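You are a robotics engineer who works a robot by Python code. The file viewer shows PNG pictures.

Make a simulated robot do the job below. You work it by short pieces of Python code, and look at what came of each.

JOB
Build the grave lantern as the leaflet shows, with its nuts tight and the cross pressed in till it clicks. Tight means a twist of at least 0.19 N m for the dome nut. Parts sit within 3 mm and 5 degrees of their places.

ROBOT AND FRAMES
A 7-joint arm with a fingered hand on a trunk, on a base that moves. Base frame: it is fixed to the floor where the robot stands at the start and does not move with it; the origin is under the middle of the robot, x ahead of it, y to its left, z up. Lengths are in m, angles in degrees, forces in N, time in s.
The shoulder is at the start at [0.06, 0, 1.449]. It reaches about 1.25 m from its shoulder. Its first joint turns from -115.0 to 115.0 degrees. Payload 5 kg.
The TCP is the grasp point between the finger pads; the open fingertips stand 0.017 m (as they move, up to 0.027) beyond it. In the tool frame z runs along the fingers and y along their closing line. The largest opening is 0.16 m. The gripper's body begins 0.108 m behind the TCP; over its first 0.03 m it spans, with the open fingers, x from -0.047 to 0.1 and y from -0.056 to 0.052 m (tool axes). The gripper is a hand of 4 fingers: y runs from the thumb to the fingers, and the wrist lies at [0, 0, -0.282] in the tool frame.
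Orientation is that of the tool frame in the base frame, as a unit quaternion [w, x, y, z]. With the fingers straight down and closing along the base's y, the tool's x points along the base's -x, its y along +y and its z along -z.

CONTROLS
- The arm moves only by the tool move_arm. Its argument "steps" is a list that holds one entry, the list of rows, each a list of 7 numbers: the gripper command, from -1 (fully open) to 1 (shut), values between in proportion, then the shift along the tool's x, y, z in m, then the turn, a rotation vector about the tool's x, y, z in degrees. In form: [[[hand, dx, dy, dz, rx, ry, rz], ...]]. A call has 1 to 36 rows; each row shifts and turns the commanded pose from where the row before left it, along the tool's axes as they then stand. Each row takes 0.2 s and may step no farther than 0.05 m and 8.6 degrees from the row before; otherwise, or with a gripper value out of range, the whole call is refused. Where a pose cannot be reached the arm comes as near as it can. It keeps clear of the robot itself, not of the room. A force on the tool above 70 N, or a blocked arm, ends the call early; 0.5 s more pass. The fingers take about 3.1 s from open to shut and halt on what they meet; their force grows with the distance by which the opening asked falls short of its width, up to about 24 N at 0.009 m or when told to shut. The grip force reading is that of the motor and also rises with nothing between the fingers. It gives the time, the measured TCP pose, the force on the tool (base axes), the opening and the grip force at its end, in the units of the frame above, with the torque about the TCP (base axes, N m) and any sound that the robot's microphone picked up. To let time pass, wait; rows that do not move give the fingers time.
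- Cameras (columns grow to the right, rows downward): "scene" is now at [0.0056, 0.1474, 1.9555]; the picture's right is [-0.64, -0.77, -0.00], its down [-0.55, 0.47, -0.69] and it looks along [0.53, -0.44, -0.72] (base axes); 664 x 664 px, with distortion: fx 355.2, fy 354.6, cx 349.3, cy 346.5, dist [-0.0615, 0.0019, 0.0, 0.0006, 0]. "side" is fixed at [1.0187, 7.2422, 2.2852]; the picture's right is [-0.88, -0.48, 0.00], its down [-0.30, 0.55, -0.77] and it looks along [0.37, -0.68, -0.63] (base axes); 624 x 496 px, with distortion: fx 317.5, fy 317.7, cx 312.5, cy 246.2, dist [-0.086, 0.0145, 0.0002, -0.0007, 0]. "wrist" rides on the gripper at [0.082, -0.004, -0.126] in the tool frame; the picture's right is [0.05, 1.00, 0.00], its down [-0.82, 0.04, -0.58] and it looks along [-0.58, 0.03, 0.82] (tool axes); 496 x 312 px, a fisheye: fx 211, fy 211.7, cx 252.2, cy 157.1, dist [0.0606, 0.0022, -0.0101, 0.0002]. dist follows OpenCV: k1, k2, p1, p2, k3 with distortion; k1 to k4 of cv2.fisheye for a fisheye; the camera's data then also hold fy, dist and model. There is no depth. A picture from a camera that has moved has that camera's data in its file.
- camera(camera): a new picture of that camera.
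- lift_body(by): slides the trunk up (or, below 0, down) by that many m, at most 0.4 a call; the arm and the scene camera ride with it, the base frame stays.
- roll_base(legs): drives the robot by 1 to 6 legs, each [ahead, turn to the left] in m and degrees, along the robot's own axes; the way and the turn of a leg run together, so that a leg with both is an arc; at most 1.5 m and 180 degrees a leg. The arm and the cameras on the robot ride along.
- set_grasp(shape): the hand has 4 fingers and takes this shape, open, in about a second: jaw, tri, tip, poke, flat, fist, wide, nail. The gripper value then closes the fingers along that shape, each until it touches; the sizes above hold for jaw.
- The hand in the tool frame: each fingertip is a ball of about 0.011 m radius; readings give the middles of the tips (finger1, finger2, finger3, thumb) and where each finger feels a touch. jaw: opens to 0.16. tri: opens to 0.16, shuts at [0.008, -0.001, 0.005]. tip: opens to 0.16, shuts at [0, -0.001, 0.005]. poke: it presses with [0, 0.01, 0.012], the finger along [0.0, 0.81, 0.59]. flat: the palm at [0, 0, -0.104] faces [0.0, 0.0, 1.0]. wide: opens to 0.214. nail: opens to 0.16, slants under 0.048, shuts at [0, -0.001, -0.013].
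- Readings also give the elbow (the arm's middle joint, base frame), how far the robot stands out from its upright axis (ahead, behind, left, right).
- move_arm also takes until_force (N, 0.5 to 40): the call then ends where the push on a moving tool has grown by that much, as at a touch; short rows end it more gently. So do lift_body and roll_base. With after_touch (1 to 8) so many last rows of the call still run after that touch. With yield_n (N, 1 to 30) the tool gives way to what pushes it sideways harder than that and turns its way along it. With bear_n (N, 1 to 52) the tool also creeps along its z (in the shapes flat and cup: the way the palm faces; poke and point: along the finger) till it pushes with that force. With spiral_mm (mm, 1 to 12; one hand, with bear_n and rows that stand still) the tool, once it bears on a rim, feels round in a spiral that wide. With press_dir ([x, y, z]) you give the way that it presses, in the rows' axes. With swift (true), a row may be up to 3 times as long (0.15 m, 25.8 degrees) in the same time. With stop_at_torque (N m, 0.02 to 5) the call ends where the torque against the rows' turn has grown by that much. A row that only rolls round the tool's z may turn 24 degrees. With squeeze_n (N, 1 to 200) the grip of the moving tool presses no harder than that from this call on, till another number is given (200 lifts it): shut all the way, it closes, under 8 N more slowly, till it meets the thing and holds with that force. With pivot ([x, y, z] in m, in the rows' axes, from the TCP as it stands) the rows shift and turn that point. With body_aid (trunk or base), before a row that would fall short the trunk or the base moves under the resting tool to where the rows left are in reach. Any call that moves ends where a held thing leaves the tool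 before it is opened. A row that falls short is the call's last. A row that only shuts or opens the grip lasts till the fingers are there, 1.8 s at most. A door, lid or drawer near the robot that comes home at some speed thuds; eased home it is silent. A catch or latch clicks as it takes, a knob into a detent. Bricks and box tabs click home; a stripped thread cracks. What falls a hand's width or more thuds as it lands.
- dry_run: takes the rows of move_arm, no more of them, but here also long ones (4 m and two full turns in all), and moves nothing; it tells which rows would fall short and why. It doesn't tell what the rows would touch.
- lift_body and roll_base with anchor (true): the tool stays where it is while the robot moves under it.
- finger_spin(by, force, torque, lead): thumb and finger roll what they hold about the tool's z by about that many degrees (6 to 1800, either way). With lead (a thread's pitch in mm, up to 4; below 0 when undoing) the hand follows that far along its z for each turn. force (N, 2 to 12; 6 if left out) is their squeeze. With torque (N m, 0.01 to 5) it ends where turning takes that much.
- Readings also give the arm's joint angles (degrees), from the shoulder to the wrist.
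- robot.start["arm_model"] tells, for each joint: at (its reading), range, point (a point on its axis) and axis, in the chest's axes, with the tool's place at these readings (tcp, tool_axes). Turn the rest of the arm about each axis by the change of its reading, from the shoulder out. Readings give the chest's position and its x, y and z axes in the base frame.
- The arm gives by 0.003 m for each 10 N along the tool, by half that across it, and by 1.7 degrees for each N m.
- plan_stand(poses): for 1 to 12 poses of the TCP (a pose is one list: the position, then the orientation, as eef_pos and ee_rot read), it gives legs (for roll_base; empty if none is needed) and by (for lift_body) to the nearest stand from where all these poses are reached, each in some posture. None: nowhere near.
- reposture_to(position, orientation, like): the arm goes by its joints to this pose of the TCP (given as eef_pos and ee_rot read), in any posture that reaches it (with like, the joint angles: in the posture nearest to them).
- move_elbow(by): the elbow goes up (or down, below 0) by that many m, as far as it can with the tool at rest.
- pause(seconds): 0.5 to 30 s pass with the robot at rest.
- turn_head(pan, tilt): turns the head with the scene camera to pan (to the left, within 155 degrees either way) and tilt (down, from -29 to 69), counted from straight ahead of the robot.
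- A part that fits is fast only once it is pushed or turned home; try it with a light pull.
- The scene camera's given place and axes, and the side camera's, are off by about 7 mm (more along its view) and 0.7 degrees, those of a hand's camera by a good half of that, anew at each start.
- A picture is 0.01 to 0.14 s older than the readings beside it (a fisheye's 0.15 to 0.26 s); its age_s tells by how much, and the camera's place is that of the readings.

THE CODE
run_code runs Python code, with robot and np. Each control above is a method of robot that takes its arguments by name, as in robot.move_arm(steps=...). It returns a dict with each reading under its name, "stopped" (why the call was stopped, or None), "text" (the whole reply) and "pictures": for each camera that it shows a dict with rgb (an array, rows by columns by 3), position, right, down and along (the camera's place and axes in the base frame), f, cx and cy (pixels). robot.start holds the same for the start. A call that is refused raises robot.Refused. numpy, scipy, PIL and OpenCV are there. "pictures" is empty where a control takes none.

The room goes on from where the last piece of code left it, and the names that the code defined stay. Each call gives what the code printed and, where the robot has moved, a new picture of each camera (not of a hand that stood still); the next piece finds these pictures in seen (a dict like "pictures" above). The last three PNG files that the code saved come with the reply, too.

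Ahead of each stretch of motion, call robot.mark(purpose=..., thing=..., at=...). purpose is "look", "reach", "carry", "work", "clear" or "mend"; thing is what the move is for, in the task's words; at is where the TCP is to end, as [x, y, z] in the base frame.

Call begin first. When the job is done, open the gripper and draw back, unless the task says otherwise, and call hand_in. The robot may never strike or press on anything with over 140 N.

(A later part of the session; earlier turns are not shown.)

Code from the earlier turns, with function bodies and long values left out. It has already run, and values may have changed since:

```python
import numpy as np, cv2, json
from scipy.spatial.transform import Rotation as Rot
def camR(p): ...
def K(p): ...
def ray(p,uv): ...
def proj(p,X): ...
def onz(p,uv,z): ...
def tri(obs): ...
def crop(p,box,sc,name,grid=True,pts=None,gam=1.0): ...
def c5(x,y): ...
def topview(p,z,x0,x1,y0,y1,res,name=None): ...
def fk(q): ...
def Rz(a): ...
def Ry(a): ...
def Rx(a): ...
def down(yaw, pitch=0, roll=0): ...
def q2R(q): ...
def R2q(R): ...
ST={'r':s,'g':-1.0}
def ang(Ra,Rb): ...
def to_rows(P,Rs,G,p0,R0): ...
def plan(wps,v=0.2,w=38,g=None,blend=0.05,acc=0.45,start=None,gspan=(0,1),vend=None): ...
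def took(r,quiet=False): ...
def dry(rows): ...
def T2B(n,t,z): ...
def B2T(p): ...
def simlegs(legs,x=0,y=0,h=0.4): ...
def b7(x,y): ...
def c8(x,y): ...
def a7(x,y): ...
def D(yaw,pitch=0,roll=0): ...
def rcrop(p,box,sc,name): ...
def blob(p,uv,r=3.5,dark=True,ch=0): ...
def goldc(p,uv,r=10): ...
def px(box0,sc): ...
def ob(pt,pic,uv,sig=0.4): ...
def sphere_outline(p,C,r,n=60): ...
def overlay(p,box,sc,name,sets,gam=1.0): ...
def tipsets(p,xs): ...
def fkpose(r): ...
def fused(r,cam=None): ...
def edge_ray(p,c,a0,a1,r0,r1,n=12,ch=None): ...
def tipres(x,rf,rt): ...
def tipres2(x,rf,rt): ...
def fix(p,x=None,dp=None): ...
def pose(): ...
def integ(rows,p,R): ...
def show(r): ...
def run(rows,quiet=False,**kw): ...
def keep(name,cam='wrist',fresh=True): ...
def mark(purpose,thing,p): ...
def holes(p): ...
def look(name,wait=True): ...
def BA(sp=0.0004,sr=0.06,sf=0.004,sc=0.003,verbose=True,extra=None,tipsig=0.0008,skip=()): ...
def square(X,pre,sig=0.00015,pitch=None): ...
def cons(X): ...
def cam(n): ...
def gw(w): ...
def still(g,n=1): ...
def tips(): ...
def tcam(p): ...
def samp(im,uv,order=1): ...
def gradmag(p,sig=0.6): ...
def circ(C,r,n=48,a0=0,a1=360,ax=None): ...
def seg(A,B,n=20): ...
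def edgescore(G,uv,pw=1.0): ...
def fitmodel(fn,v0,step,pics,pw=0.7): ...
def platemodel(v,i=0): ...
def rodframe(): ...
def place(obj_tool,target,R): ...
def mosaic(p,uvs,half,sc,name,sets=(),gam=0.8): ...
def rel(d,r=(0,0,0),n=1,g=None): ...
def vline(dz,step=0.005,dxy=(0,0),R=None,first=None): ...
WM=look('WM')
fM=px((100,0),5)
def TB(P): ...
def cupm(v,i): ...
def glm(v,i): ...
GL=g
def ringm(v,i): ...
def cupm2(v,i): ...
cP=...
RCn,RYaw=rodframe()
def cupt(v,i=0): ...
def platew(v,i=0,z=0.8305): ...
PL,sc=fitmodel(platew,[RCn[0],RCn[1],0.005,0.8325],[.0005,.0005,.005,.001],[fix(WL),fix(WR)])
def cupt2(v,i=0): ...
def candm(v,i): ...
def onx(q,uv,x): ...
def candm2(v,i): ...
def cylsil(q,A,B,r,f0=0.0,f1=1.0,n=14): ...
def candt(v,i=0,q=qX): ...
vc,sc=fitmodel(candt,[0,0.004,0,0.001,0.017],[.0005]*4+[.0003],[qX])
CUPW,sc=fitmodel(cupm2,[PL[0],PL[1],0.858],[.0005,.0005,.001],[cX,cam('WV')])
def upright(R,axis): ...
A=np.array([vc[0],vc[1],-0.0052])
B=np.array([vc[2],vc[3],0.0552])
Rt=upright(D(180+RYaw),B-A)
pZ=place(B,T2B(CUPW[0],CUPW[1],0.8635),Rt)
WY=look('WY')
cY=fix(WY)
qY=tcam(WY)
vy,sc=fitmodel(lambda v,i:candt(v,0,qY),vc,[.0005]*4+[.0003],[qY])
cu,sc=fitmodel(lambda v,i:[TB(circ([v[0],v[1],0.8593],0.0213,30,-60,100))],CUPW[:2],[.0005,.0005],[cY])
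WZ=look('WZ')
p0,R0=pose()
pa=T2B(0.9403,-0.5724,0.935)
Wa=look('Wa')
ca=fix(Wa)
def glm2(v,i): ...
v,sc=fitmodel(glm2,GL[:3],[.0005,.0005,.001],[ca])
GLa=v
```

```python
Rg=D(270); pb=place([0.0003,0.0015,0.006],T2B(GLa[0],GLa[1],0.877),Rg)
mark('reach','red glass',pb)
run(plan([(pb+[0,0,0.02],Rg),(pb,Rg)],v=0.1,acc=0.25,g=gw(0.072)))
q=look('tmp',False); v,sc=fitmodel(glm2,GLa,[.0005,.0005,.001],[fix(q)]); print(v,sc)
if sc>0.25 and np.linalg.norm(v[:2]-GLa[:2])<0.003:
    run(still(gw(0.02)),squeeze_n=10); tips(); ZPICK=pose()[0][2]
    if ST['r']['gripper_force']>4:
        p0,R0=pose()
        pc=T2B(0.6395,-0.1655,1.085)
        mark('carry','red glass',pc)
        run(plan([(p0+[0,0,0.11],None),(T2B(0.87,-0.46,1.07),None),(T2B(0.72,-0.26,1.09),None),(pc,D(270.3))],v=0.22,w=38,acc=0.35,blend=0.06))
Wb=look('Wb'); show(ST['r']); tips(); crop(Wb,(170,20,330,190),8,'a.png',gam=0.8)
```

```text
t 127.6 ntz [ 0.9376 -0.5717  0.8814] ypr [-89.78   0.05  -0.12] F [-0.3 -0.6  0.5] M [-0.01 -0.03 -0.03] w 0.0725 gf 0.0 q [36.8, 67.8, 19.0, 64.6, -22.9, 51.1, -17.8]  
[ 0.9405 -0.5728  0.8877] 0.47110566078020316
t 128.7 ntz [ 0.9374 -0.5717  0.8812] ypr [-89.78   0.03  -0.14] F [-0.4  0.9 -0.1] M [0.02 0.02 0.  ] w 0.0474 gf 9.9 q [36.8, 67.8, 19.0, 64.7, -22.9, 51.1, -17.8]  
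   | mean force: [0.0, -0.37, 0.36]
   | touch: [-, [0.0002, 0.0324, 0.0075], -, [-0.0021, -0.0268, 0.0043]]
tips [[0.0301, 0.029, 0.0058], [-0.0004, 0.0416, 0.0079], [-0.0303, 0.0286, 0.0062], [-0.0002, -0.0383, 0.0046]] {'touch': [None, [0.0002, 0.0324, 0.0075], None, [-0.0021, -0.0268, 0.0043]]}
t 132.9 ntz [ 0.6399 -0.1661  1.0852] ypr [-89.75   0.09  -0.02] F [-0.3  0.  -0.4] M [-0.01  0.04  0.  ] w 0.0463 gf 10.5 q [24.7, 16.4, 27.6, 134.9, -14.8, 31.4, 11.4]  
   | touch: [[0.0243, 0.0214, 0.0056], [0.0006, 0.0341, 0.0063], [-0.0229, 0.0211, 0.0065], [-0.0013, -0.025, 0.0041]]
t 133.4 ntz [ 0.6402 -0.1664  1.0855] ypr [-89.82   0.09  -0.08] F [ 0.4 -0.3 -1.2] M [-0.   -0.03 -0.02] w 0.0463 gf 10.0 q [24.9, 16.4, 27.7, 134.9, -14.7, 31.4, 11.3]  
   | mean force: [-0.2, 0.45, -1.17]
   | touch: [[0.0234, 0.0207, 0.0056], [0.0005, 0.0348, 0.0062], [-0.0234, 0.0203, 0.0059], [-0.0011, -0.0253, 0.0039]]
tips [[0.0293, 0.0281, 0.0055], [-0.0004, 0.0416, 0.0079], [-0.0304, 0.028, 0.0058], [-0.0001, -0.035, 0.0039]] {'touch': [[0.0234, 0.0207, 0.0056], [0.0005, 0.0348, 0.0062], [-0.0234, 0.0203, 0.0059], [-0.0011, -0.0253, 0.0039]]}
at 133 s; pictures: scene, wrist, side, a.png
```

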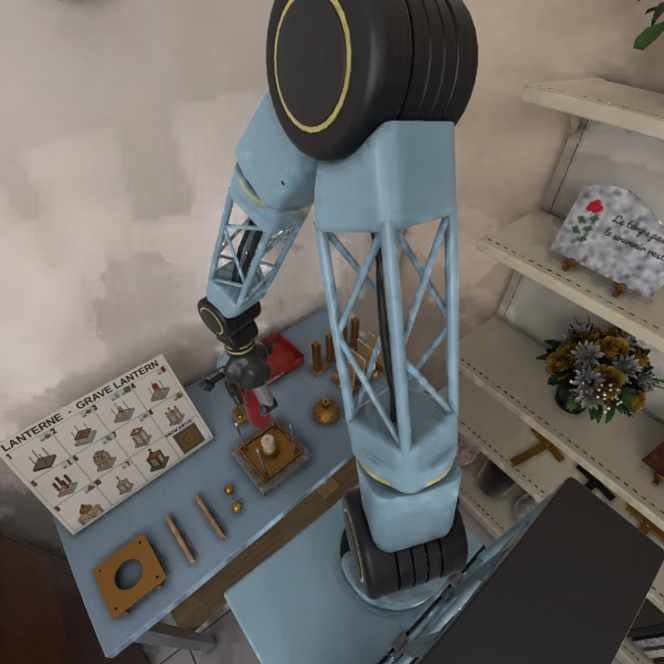

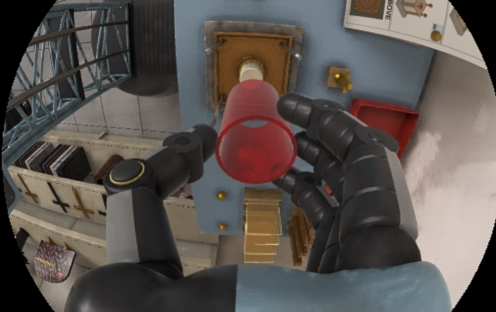

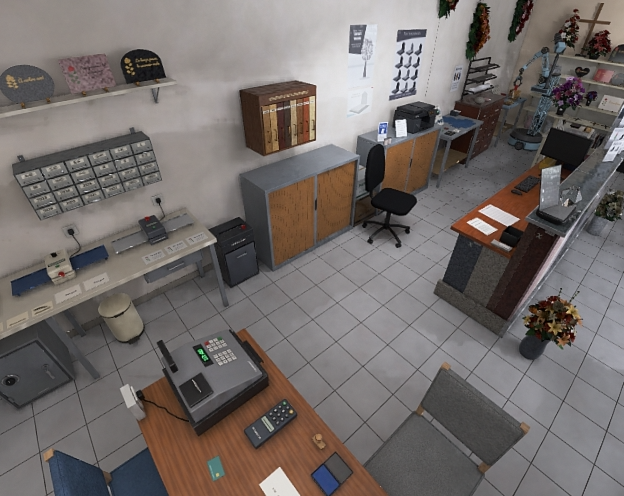

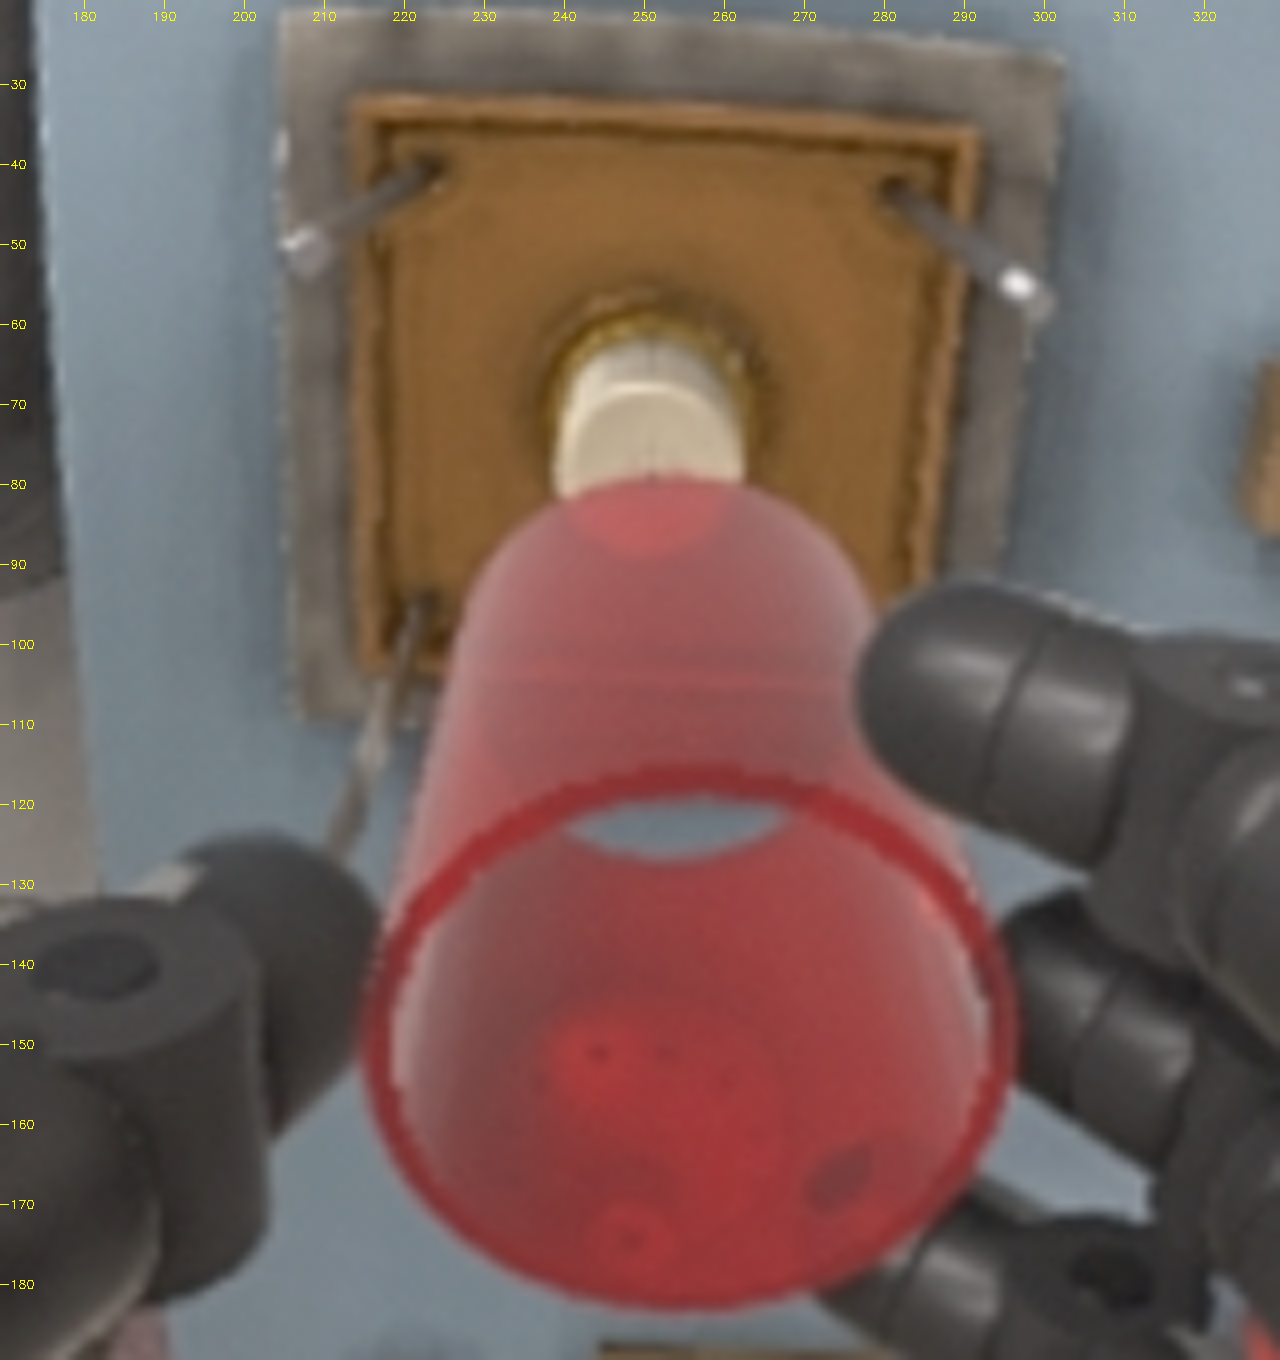

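```python
ZB=ZPICK-0.8005; ZT=ZB-0.0895
def glt(v,q):
    x,y,xb,yb,ro,ri=v; A=np.array([x,y,ZT]); B=np.array([xb,yb,ZB]); ax=(B-A)/np.linalg.norm(B-A)
    R=Rot.align_vectors([ax],[[0,0,1]])[0].as_matrix(); s1=cylsil(q,A,B,ro,0.3,1.0)
    return [circ(A,ro,60,ax=R),circ(A,ri,60,ax=R),circ(B,ro,30,-80,70,ax=R),circ(B,ri,16,150,210,ax=R),s1[1]]
qb=tcam(Wb); vg,sc=fitmodel(lambda v,i:glt(v,qb),[0,0.005,0,0.003,0.0288,0.0262],[.0005]*4+[.0003]*2,[qb]); print(vg*1e3,sc)
v,sc=fitmodel(platew,PL,[.0005,.0005,.005,.001],[fix(Wb)]); print(v,sc)
overlay(Wb,(200,65,310,195),9,'b.png',[np.vstack([proj(qb,l) for l in glt(vg,qb)])],gam=0.8)
A=np.array([vg[0],vg[1],ZT]); B=np.array([vg[2],vg[3],ZB])
Rt=upright(D(270+RYaw),B-A); pd=place(B,T2B(0.6404,-0.1654,0.8455),Rt); print(B2T(pd))
if sc>0.25 and abs(vg[3]-vg[1])<0.008 and abs(vg[2]-vg[0])<0.006:
    mark('carry','red glass',pd)
    run(plan([(pd+[0,0,0.09],Rt),(pd,Rt)],v=0.1,acc=0.2))
    Wc=look('Wc'); show(ST['r']); cc=fix(Wc); qc=tcam(Wc)
    PLc,sc=fitmodel(lambda v,i:platew(v)[2:],PL,[.0005,.0005,.005,.001],[cc]); print('plate',PLc,sc)
    vg2,sc=fitmodel(lambda v,i:glt(v,qc),vg,[.0005]*4+[.0003]*2,[qc]); print(vg2*1e3,sc)
    print('glass bottom',B2T(Wc['tp']+Wc['tR']@[vg2[2],vg2[3],ZB]))
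    overlay(Wc,(180,30,330,195),8,'a.png',[np.vstack([proj(qc,l) for l in glt(vg2,qc)]),np.vstack([proj(cc,l) for l in platew(PLc)])],gam=0.8)
```

```text
[-1.0267  5.413  -0.2685  3.803  28.8967 26.3964] 0.4520555230073252
[ 0.6405 -0.165   0.0125  0.8319] 0.3048386108058609
[ 0.6351 -0.1645  0.9261]
t 136.2 ntz [ 0.6355 -0.1634  0.9261] ypr [-89.75   0.41   1.19] F [ 0.6 -0.6 -0.8] M [ 0.02 -0.    0.03] w 0.0463 gf 9.9 q [5.7, 34.7, 7.1, 137.3, -32.0, 8.1, 28.5]  
   | touch: [[0.0239, 0.021, 0.0051], [0.0008, 0.0341, 0.0063], [-0.0238, 0.0211, 0.006], [-0.0011, -0.0246, 0.0042]]
t 136.7 ntz [ 0.6355 -0.1625  0.9261] ypr [-89.7    0.36   1.28] F [ 0.7 -0.9 -0.2] M [-0.03  0.01 -0.01] w 0.0463 gf 10.2 q [5.6, 34.7, 7.1, 137.3, -32.0, 8.1, 28.5]  
   | mean force: [0.07, -0.2, -1.13]
   | touch: [[0.0237, 0.0203, 0.0041], [0.0012, 0.0338, 0.0062], [-0.0241, 0.0209, 0.0063], [-0.001, -0.0245, 0.0042]]
plate [ 0.6413 -0.1653  0.0143  0.8323] 0.2993346416598577
[-1.0852  5.3813  0.0491  3.8553 28.938  26.4392] 0.4284545497754187
glass bottom [ 0.6411 -0.163   0.8455]
at 137 s; pictures: scene, wrist, side, b.png, a.png
```

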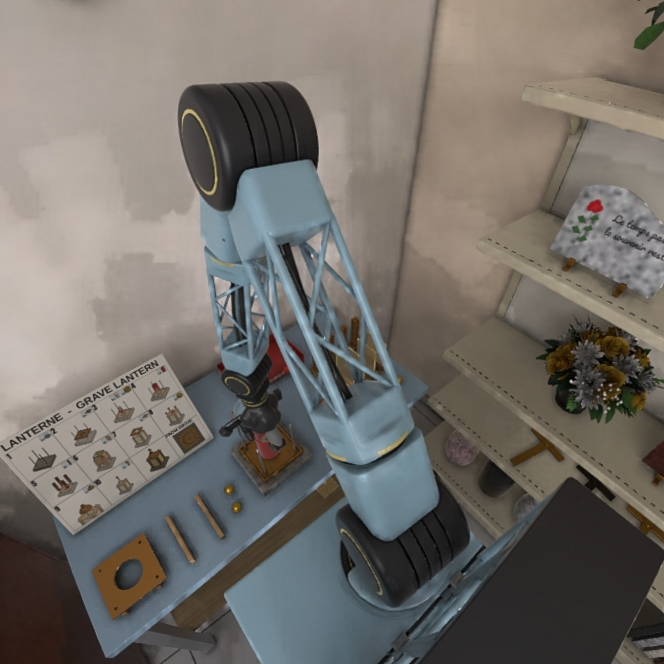

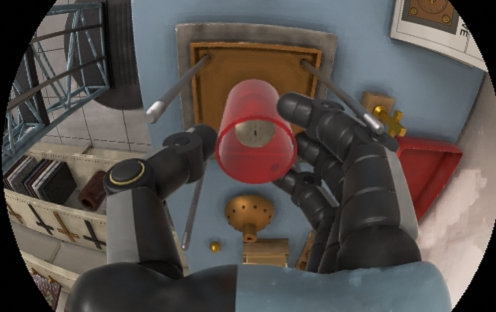

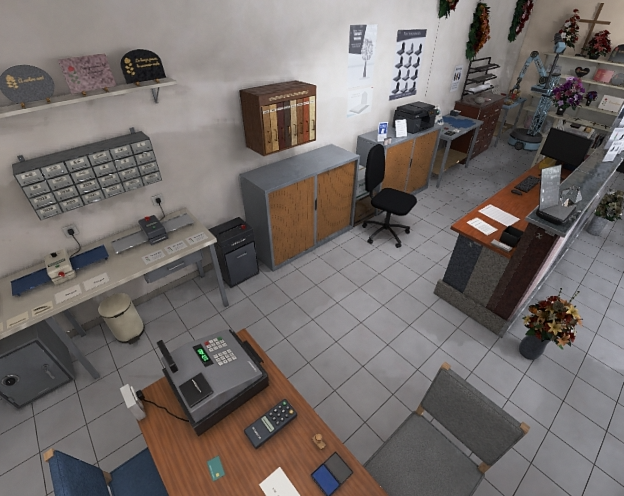

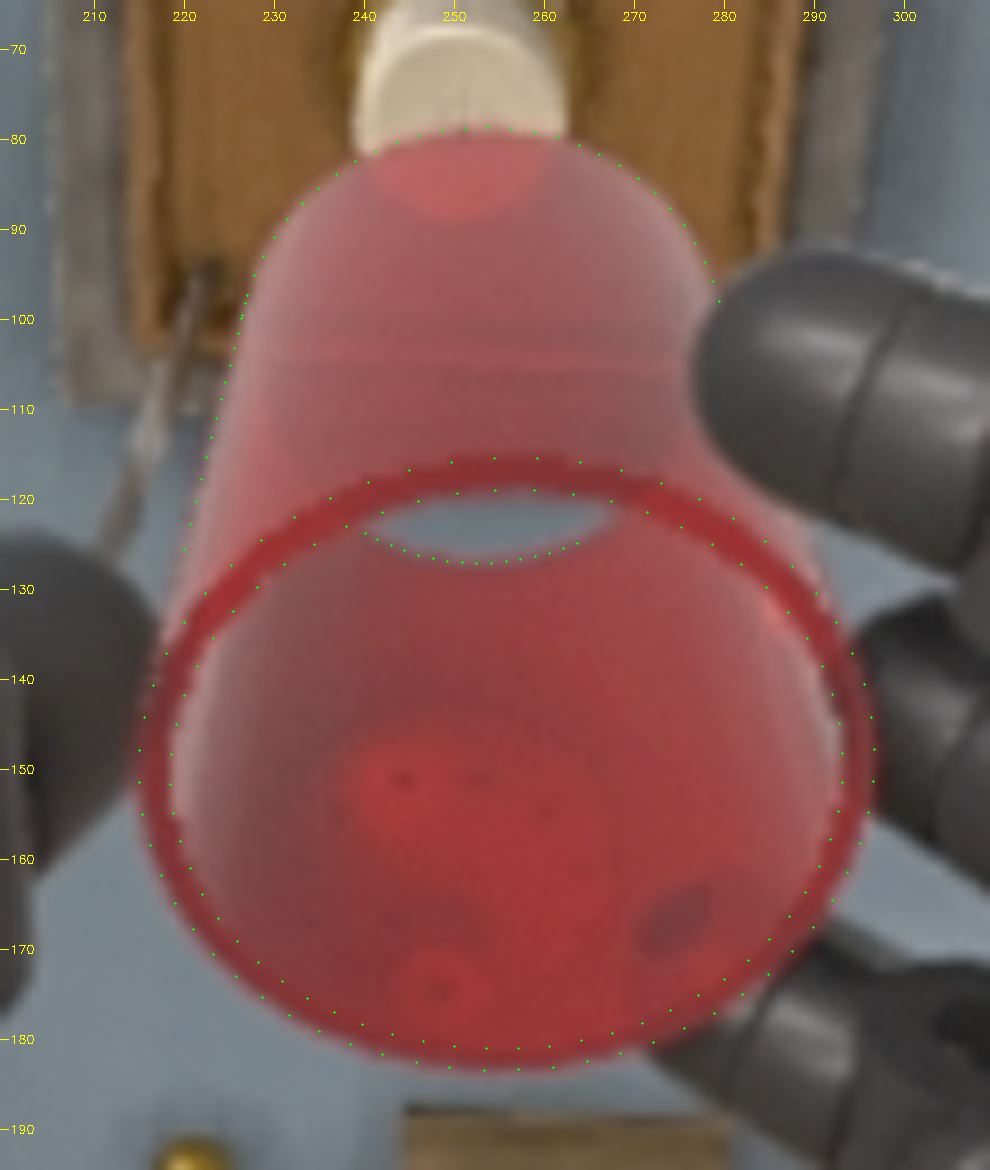

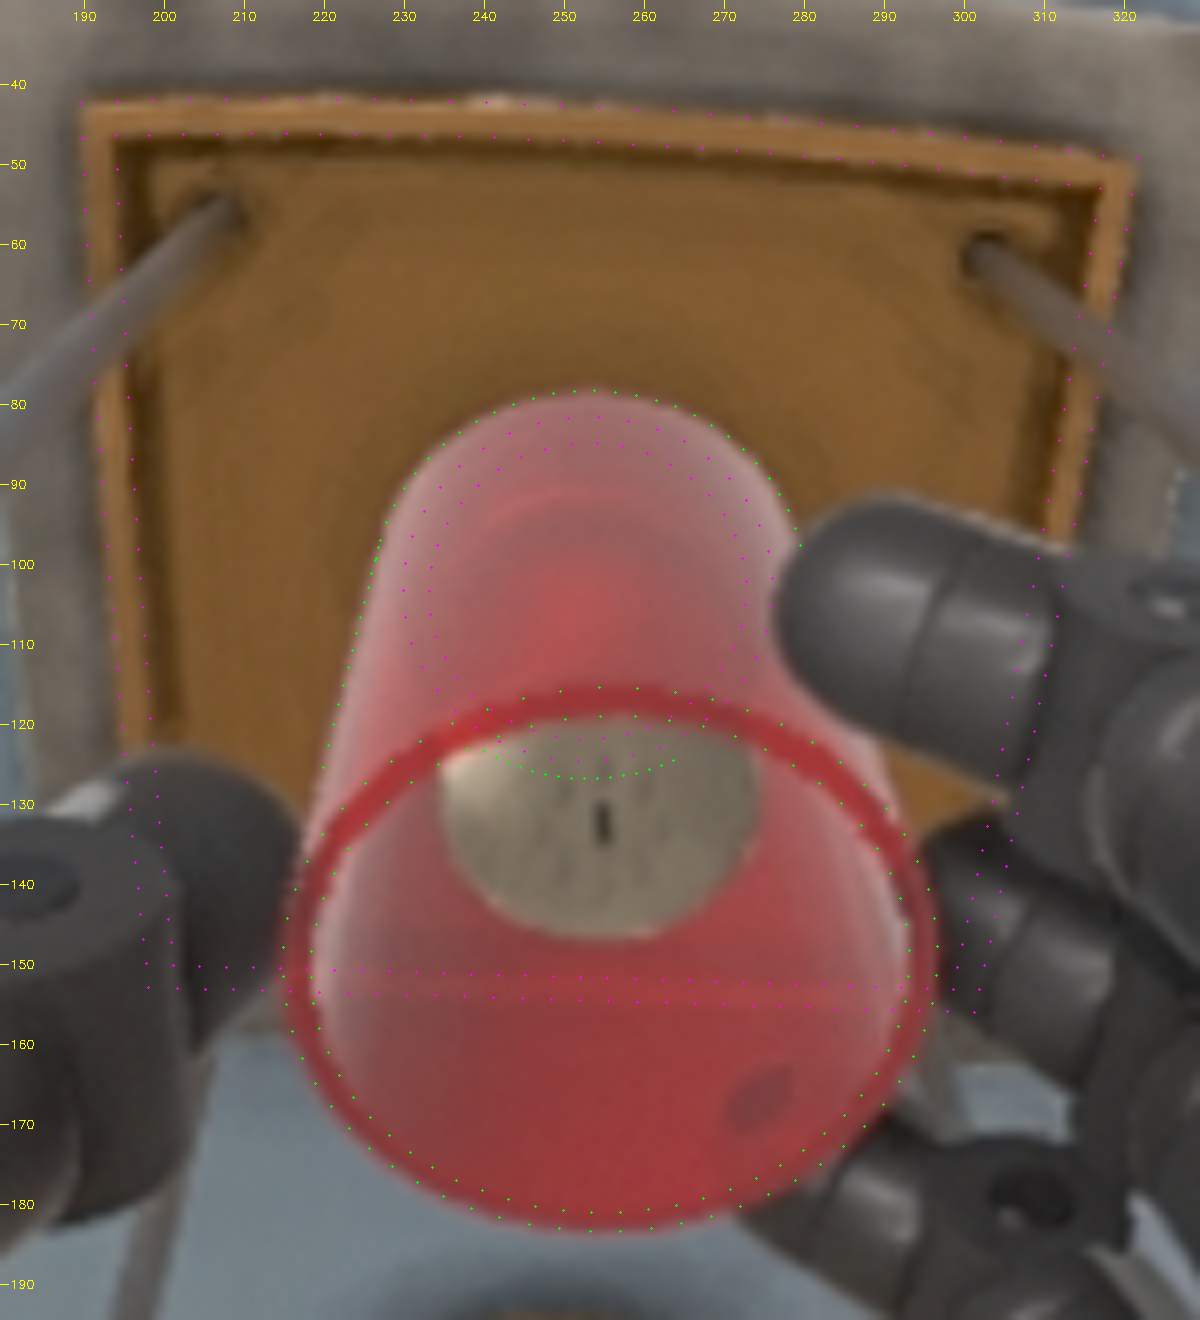

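```python
mark('carry','red glass',Wc['tp']+[0,0,-0.012])
run(vline(-0.016,0.0015,dxy=(0.0001,-0.0021)),until_force=3)
Wd=look('Wd'); show(ST['r']); cd=fix(Wd); qd=tcam(Wd)
v,sc=fitmodel(lambda v,i:platew(v)[2:],PL,[.0005,.0005,.005,.001],[cd]); print('plate',v,sc)
vg3,sc=fitmodel(lambda v,i:glt(v,qd),vg2,[.0005]*4+[.0003]*2,[qd]); print(vg3*1e3,sc)
print('glass bottom',B2T(Wd['tp']+Wd['tR']@[vg3[2],vg3[3],ZB]))
```

```text
t 139.1 ntz [ 0.635  -0.1642  0.9143] ypr [-89.81   0.37   1.29] F [0.3 0.2 1.5] M [-0.02  0.05 -0.04] w 0.0463 gf 10.0 q [4.3, 36.3, 5.4, 137.0, -32.2, 6.5, 28.8] STOP stopped in row 9: the force on the tool changed by as much as was asked; the commanded pose now lies on the row's line, as far along as the tool got
   | touch: [[0.0238, 0.0218, 0.0053], [0.0015, 0.0353, 0.0055], [-0.0242, 0.0216, 0.0061], [-0.0013, -0.0247, 0.0038]]
   | stopped in row 9: the force on the tool changed by as much as was asked; the commanded pose now lies on the row's line, as far along as the tool got
t 139.6 ntz [ 0.6344 -0.1636  0.9142] ypr [-89.79   0.34   1.25] F [0.4 0.2 1. ] M [0.03 0.02 0.01] w 0.0463 gf 10.2 q [4.3, 36.3, 5.4, 137.1, -32.2, 6.5, 28.8]  
   | mean force: [0.16, -0.19, 0.55]
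   | touch: [[0.0238, 0.021, 0.0048], [0.0011, 0.0355, 0.0062], [-0.0236, 0.0219, 0.0062], [-0.0011, -0.0251, 0.0036]]
plate [ 0.6402 -0.1651  0.0103  0.8323] 0.30283253026119755
[-1.3738  5.5773  0.1346  3.4082 29.039  26.4809] 0.4188933700556327
glass bottom [ 0.6396 -0.1639  0.8336]
at 140 s; pictures: scene, wrist, side
```

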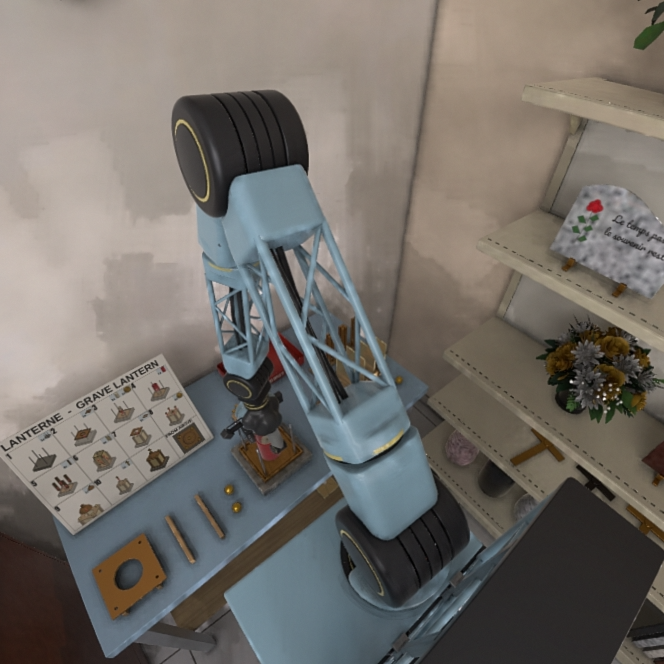

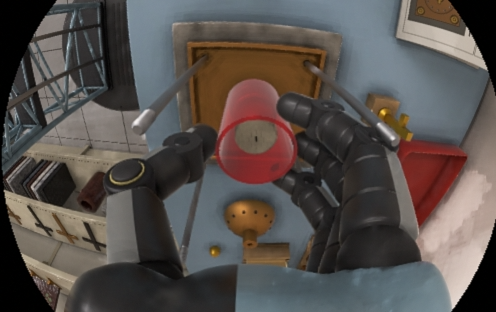

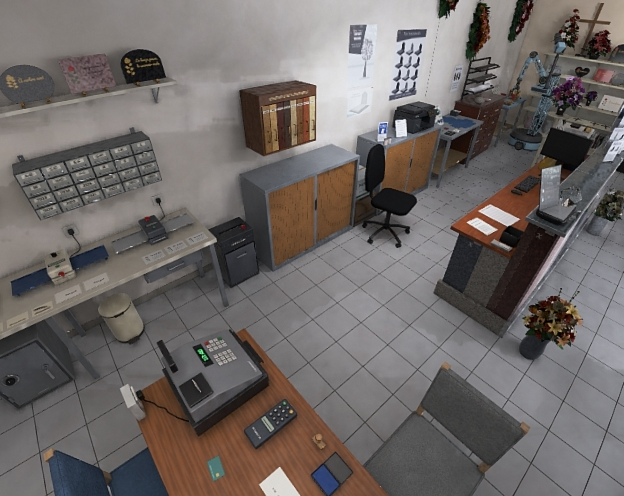

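```python
p0,R0=pose()
pe=T2B(0.66,-0.20,1.03)
mark('clear','red glass',pe)
run(still(gw(0.078)))
run(plan([(T2B(0.638,-0.165,1.015),D(270.3)),(pe,D(270.3))],v=0.15,acc=0.3,blend=0.015))
mark('reach','first post',T2B(0.807,-0.475,0.99))
took(robot.set_grasp(shape='tip')); ST['g']=-1.0; tips()
We=look('We',False); crop(We,(0,0,496,312),3,'a.png',gam=0.8)
crop(robot.camera(camera='scene')['pictures']['scene'],(190,320,340,500),6,'b.png',gam=0.8)
```

```text
t 141.5 ntz [ 0.6347 -0.1639  0.9143] ypr [-89.77   0.35   1.28] F [-0.6 -1.1 -0.1] M [-0.01  0.01 -0.02] w 0.0782 gf 0.1 q [4.3, 36.3, 5.3, 137.1, -32.3, 6.3, 28.7]  
   | mean force: [0.01, 0.03, 0.38]
t 143.7 ntz [ 0.6611 -0.202   1.0309] ypr [-89.72  -0.17  -0.02] F [0.2 0.6 0.3] M [0.02 0.01 0.  ] w 0.0773 gf 0.0 q [24.8, 24.5, 23.3, 132.9, -21.5, 26.0, 12.8]  
t 144.6 ntz [ 0.6614 -0.202   1.0307] ypr [-89.72  -0.15   0.11] F [-0.1  0.4  0.1] M [0.03 0.01 0.01] w 0.1599 gf 0.1 q [24.7, 24.5, 23.2, 132.9, -21.6, 25.9, 12.9]  
tips [[0.0308, 0.1176, -0.0092], [-0.0005, 0.0899, 0.0064], [-0.0299, 0.1191, -0.0098], [-0.0005, -0.0894, 0.0057]] {}
at 145 s; pictures: scene, wrist, side, a.png, b.png
```

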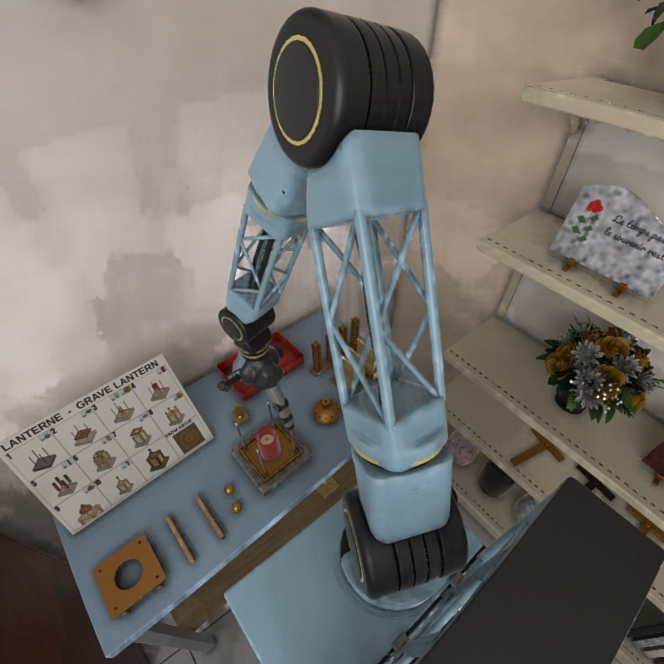

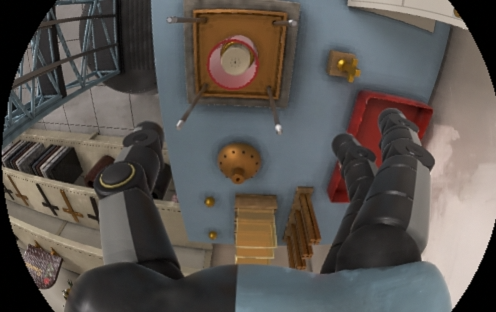

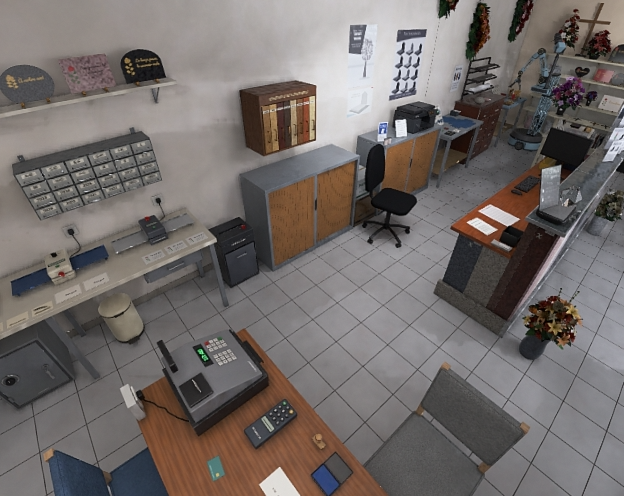

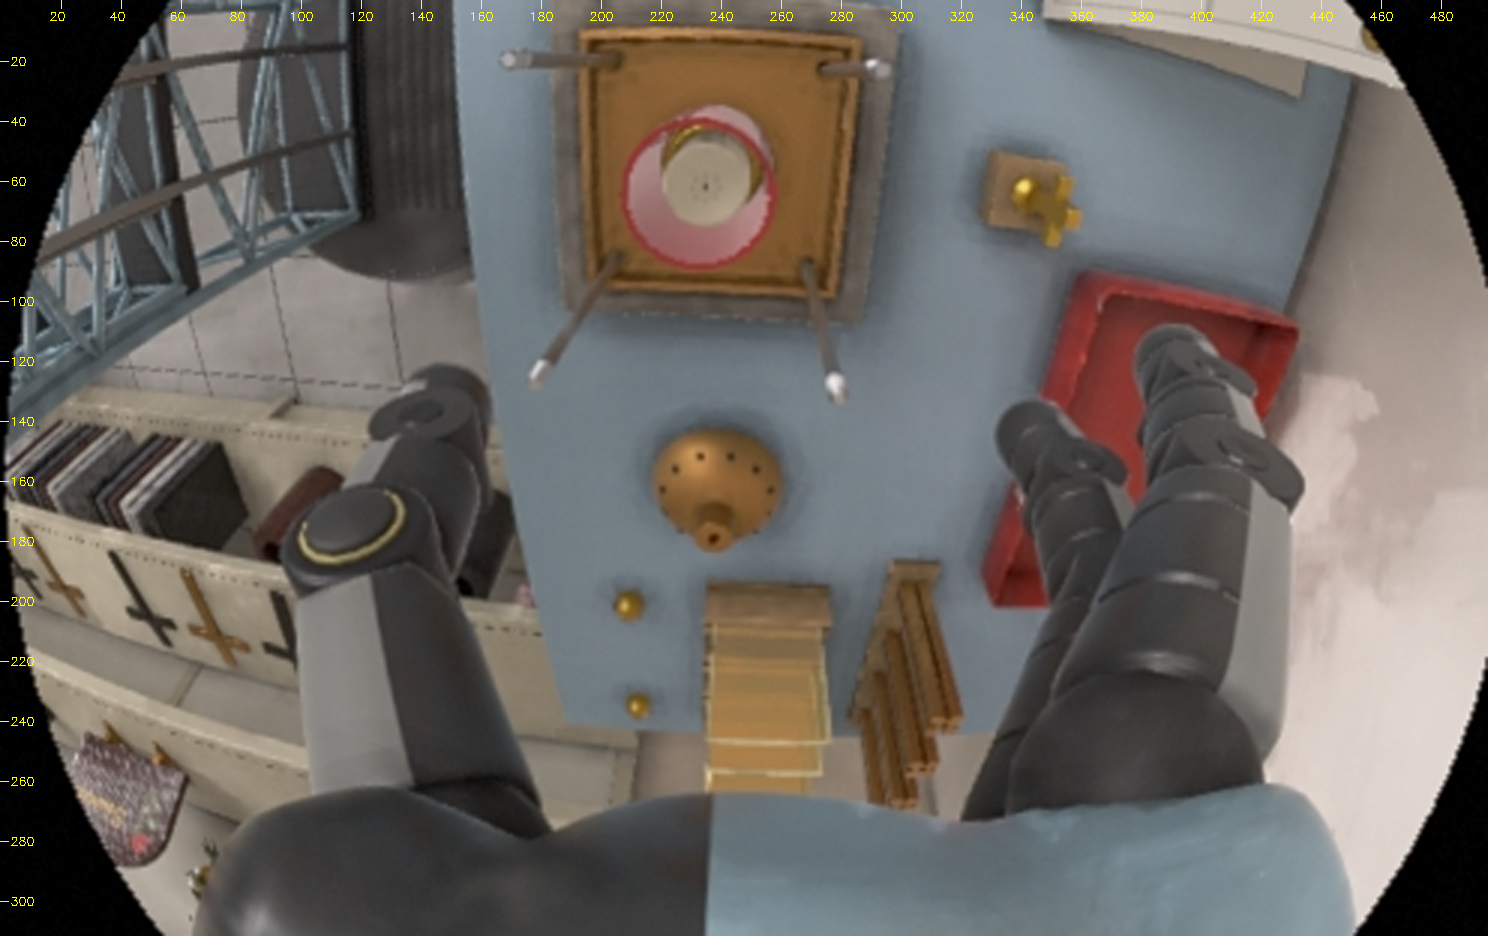

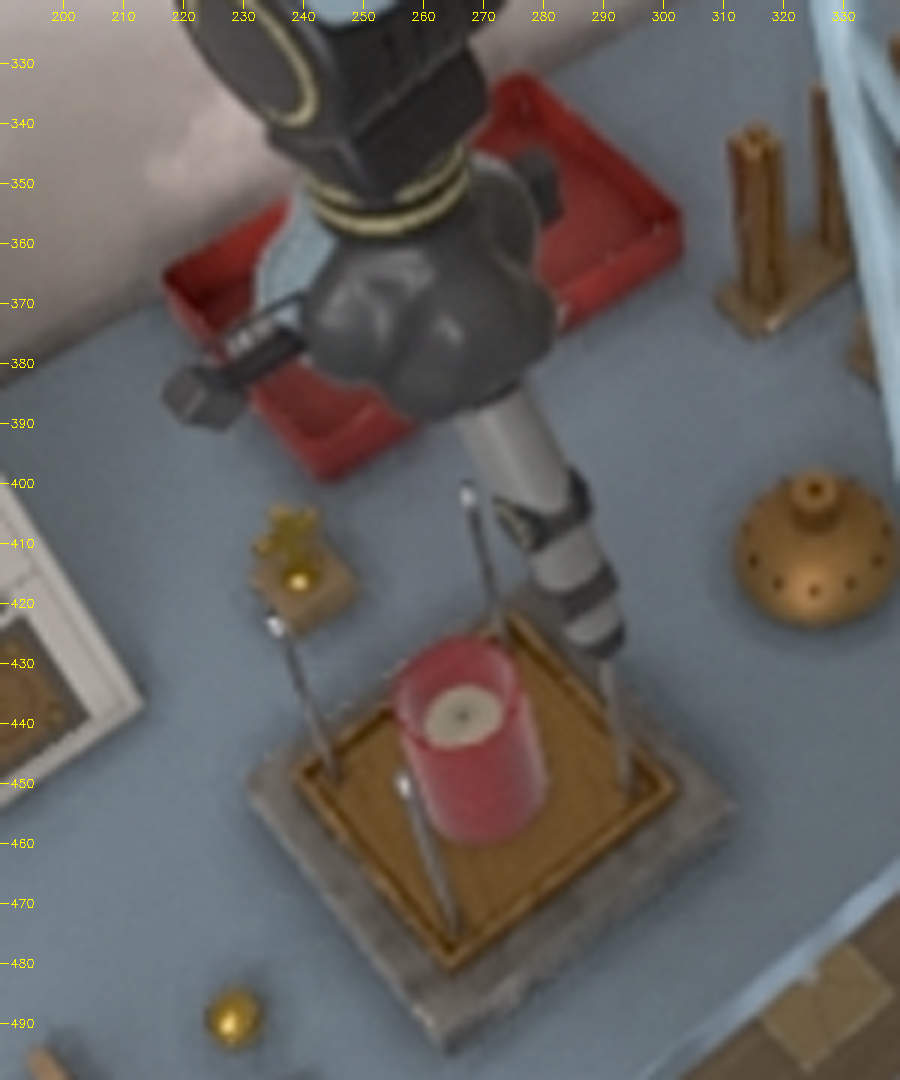

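```python
v,sc=fitmodel(glm2,[0.6405,-0.1655,0.923],[.0005,.0005,.001],[fix(We)]); print('glass top',v,sc)
POSTS=[B2T(onz(cam('WM'),[uv],0.938))[0] for uv in (fM(795,395),fM(777,644),fM(762,845),fM(750,999))]; print(POSTS)
pf=T2B(POSTS[0][0],POSTS[0][1],0.972)
mark('reach','first post',pf)
run(plan([(pf+[0,0,0.04]+T2B(-0.01,0.02,0),D(270.3)),(pf,D(270.3))],v=0.22,acc=0.3,blend=0.035,g=gw(0.045),gspan=(0,0.4)))
Wf=look('Wf'); tips(); crop(Wf,(190,50,320,190),9,'a.png',gam=0.8)
```

```text
glass top [ 0.6397 -0.1654  0.9244] 0.399543427251966
[array([ 0.8071, -0.4749,  0.938 ]), array([ 0.8076, -0.5344,  0.938 ]), array([ 0.8079, -0.5947,  0.938 ]), array([ 0.8081, -0.6544,  0.938 ])]
t 147.7 ntz [ 0.8089 -0.4731  0.9713] ypr [-89.67   0.2   -0.17] F [ 0.1 -0.7 -0.7] M [ 0.03 -0.01  0.01] w 0.0438 gf 0.0 q [40.3, 46.2, 20.6, 99.0, -24.1, 39.3, -10.0]  
tips [[0.0302, 0.1253, -0.0154], [0.0002, 0.0328, 0.0053], [-0.0299, 0.1188, -0.0099], [0.0, -0.0357, 0.0044]] {}
at 148 s; pictures: scene, wrist, side, a.png
```

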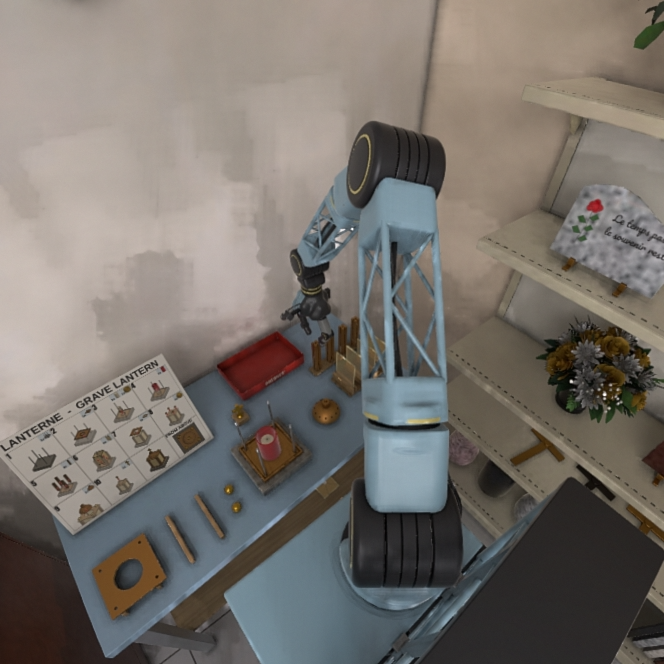

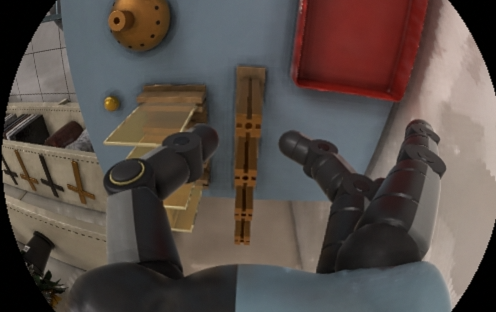

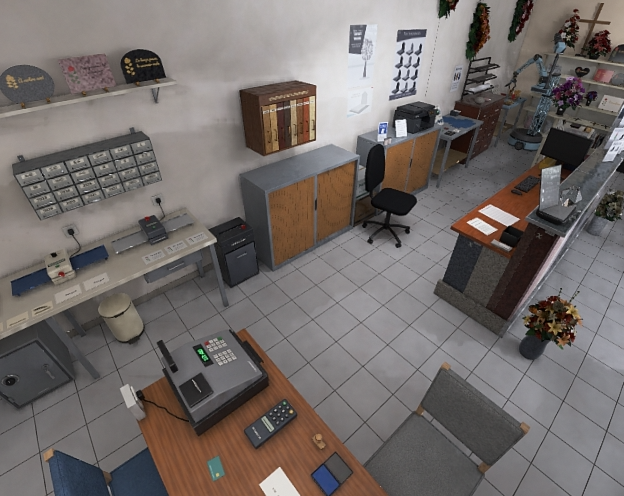

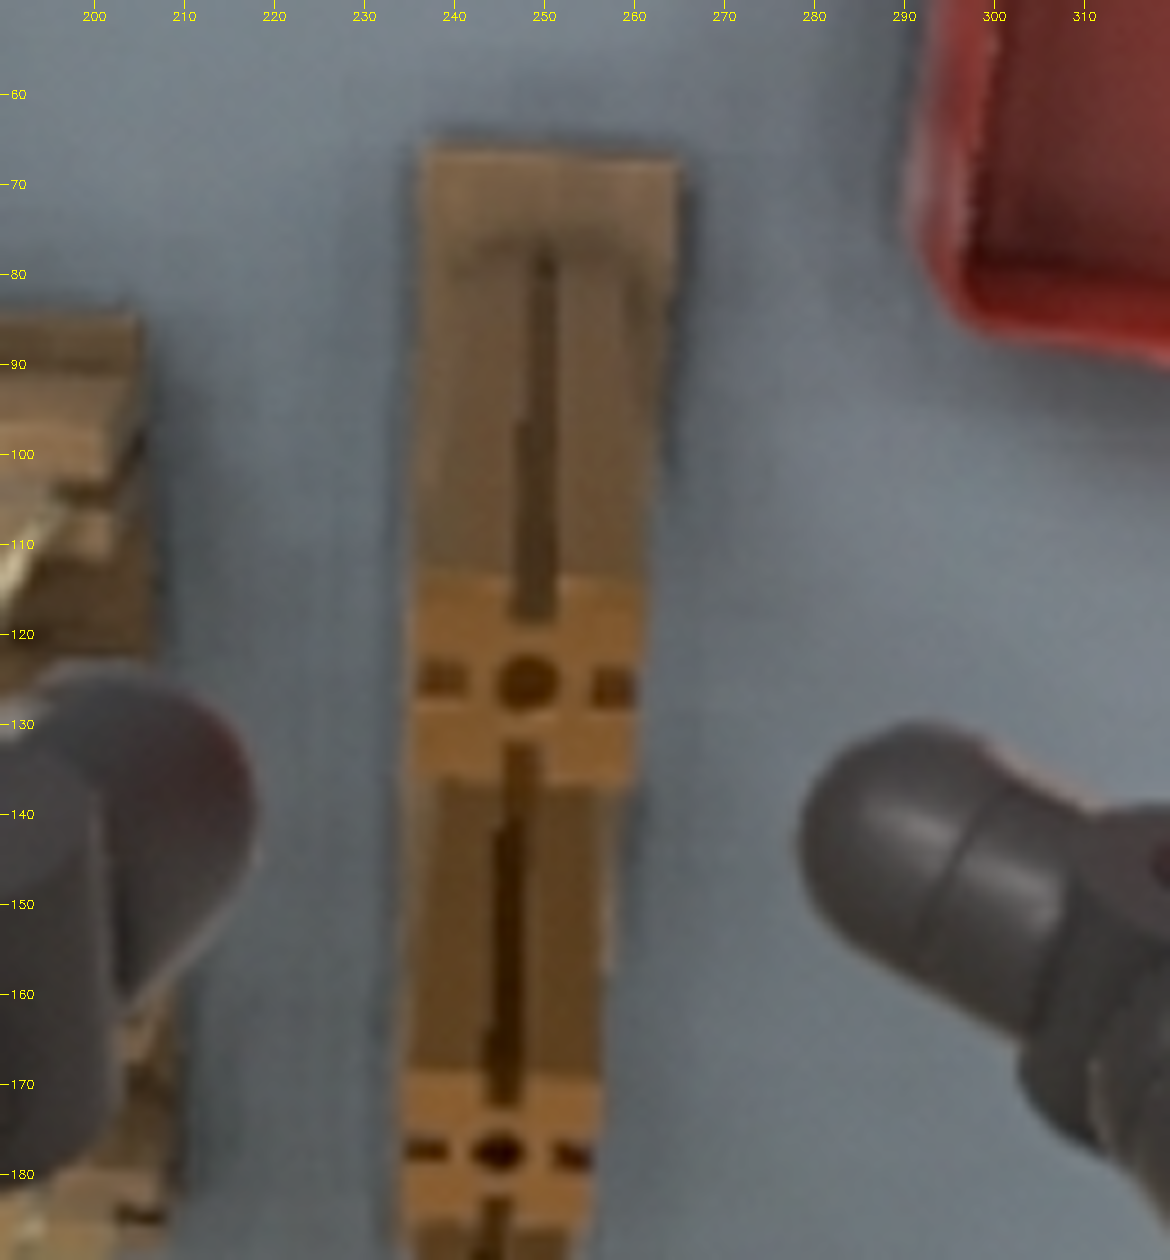

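```python
def post_top(v,hw=0.011,z=0.938):
    n,t,yaw=v[:3]; R=Rz(np.degrees(yaw)); o=np.array([n,t,z if len(v)<4 else v[3]]); L=[circ([0,0,0],0.0029,24)]
    for k in range(4):
        Q=Rz(90*k); L+= [seg([hw,-hw,0],[hw,-0.0025,0],8)@Q.T,seg([hw,0.0025,0],[hw,hw,0],8)@Q.T,seg([0.006,-0.0016,0],[0.006,0.0016,0],4)@Q.T]
    return [TB(o+l@R.T) for l in L]
def measure_post(p,guess):
    c=fix(p); uv=blob(p,proj(c,TB([guess[0],guess[1],0.938]))[0],4.5); g=B2T(onz(c,[uv],0.938))[0]
    v,sc=fitmodel(lambda v,i:post_top(v),[g[0],g[1],0.005],[.0003,.0003,.02],[c]); print('post',g,v[:2],np.degrees(v[2]).round(2),round(sc,3))
    return v,sc,g
v,sc,g=measure_post(Wf,POSTS[0])
for k,uv in [('post1',(248.3,125.3)),('post2',(245,177.5))]: ob(k,'Wf',blob(Wf,uv,4.5 if k=='post1' else 3.5),0.3)
ob('post1','WM',blob(WM,fM(795,395),3.8),0.4); ob('post2','WM',blob(WM,fM(777,644),3.2),0.3)
print('rack top z',[ (z,B2T(onz(fix(Wf),[(250.3,77.8)],z))[0]) for z in (0.806,0.808,0.81)])
Rg=D(270+0.3); pg=place([0,-0.001,0.005],T2B(g[0],g[1],0.925),Rg)
mark('reach','first post',pg)
run(plan([(pg+[0,0,0.02],Rg),(pg,Rg)],v=0.1,acc=0.2,g=gw(0.04)))
Wg=look('Wg'); v,sc,g2=measure_post(Wg,g); print(B2T(Wg['tp'])); tips()
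print('tool',Wg['tR'].T@(TB([g2[0],g2[1],0.938])-Wg['tp']))
```

```text
post [ 0.8077 -0.4743  0.938 ] [ 0.8077 -0.4742] -0.23 0.391
rack top z [(0.806, array([ 0.8078, -0.4657,  0.806 ])), (0.808, array([ 0.8077, -0.4652,  0.808 ])), (0.81, array([ 0.8077, -0.4647,  0.81  ]))]
t 149.9 ntz [ 0.8085 -0.4741  0.9297] ypr [-89.67  -0.08   0.04] F [-0.1 -0.8 -1. ] M [ 0.03 -0.   -0.04] w 0.0393 gf 0.0 q [40.2, 50.0, 20.1, 98.6, -26.1, 36.1, -8.8]  
post [ 0.8074 -0.4746  0.938 ] [ 0.8073 -0.4746] -0.2 0.407
[ 0.8077 -0.4744  0.9302]
tips [[0.0302, 0.1253, -0.0154], [-0.0001, 0.0299, 0.0061], [-0.0301, 0.1243, -0.0159], [0.0001, -0.0334, 0.0041]] {}
tool [-0.0002 -0.0003 -0.0078]
at 150 s; pictures: scene, wrist, side
```

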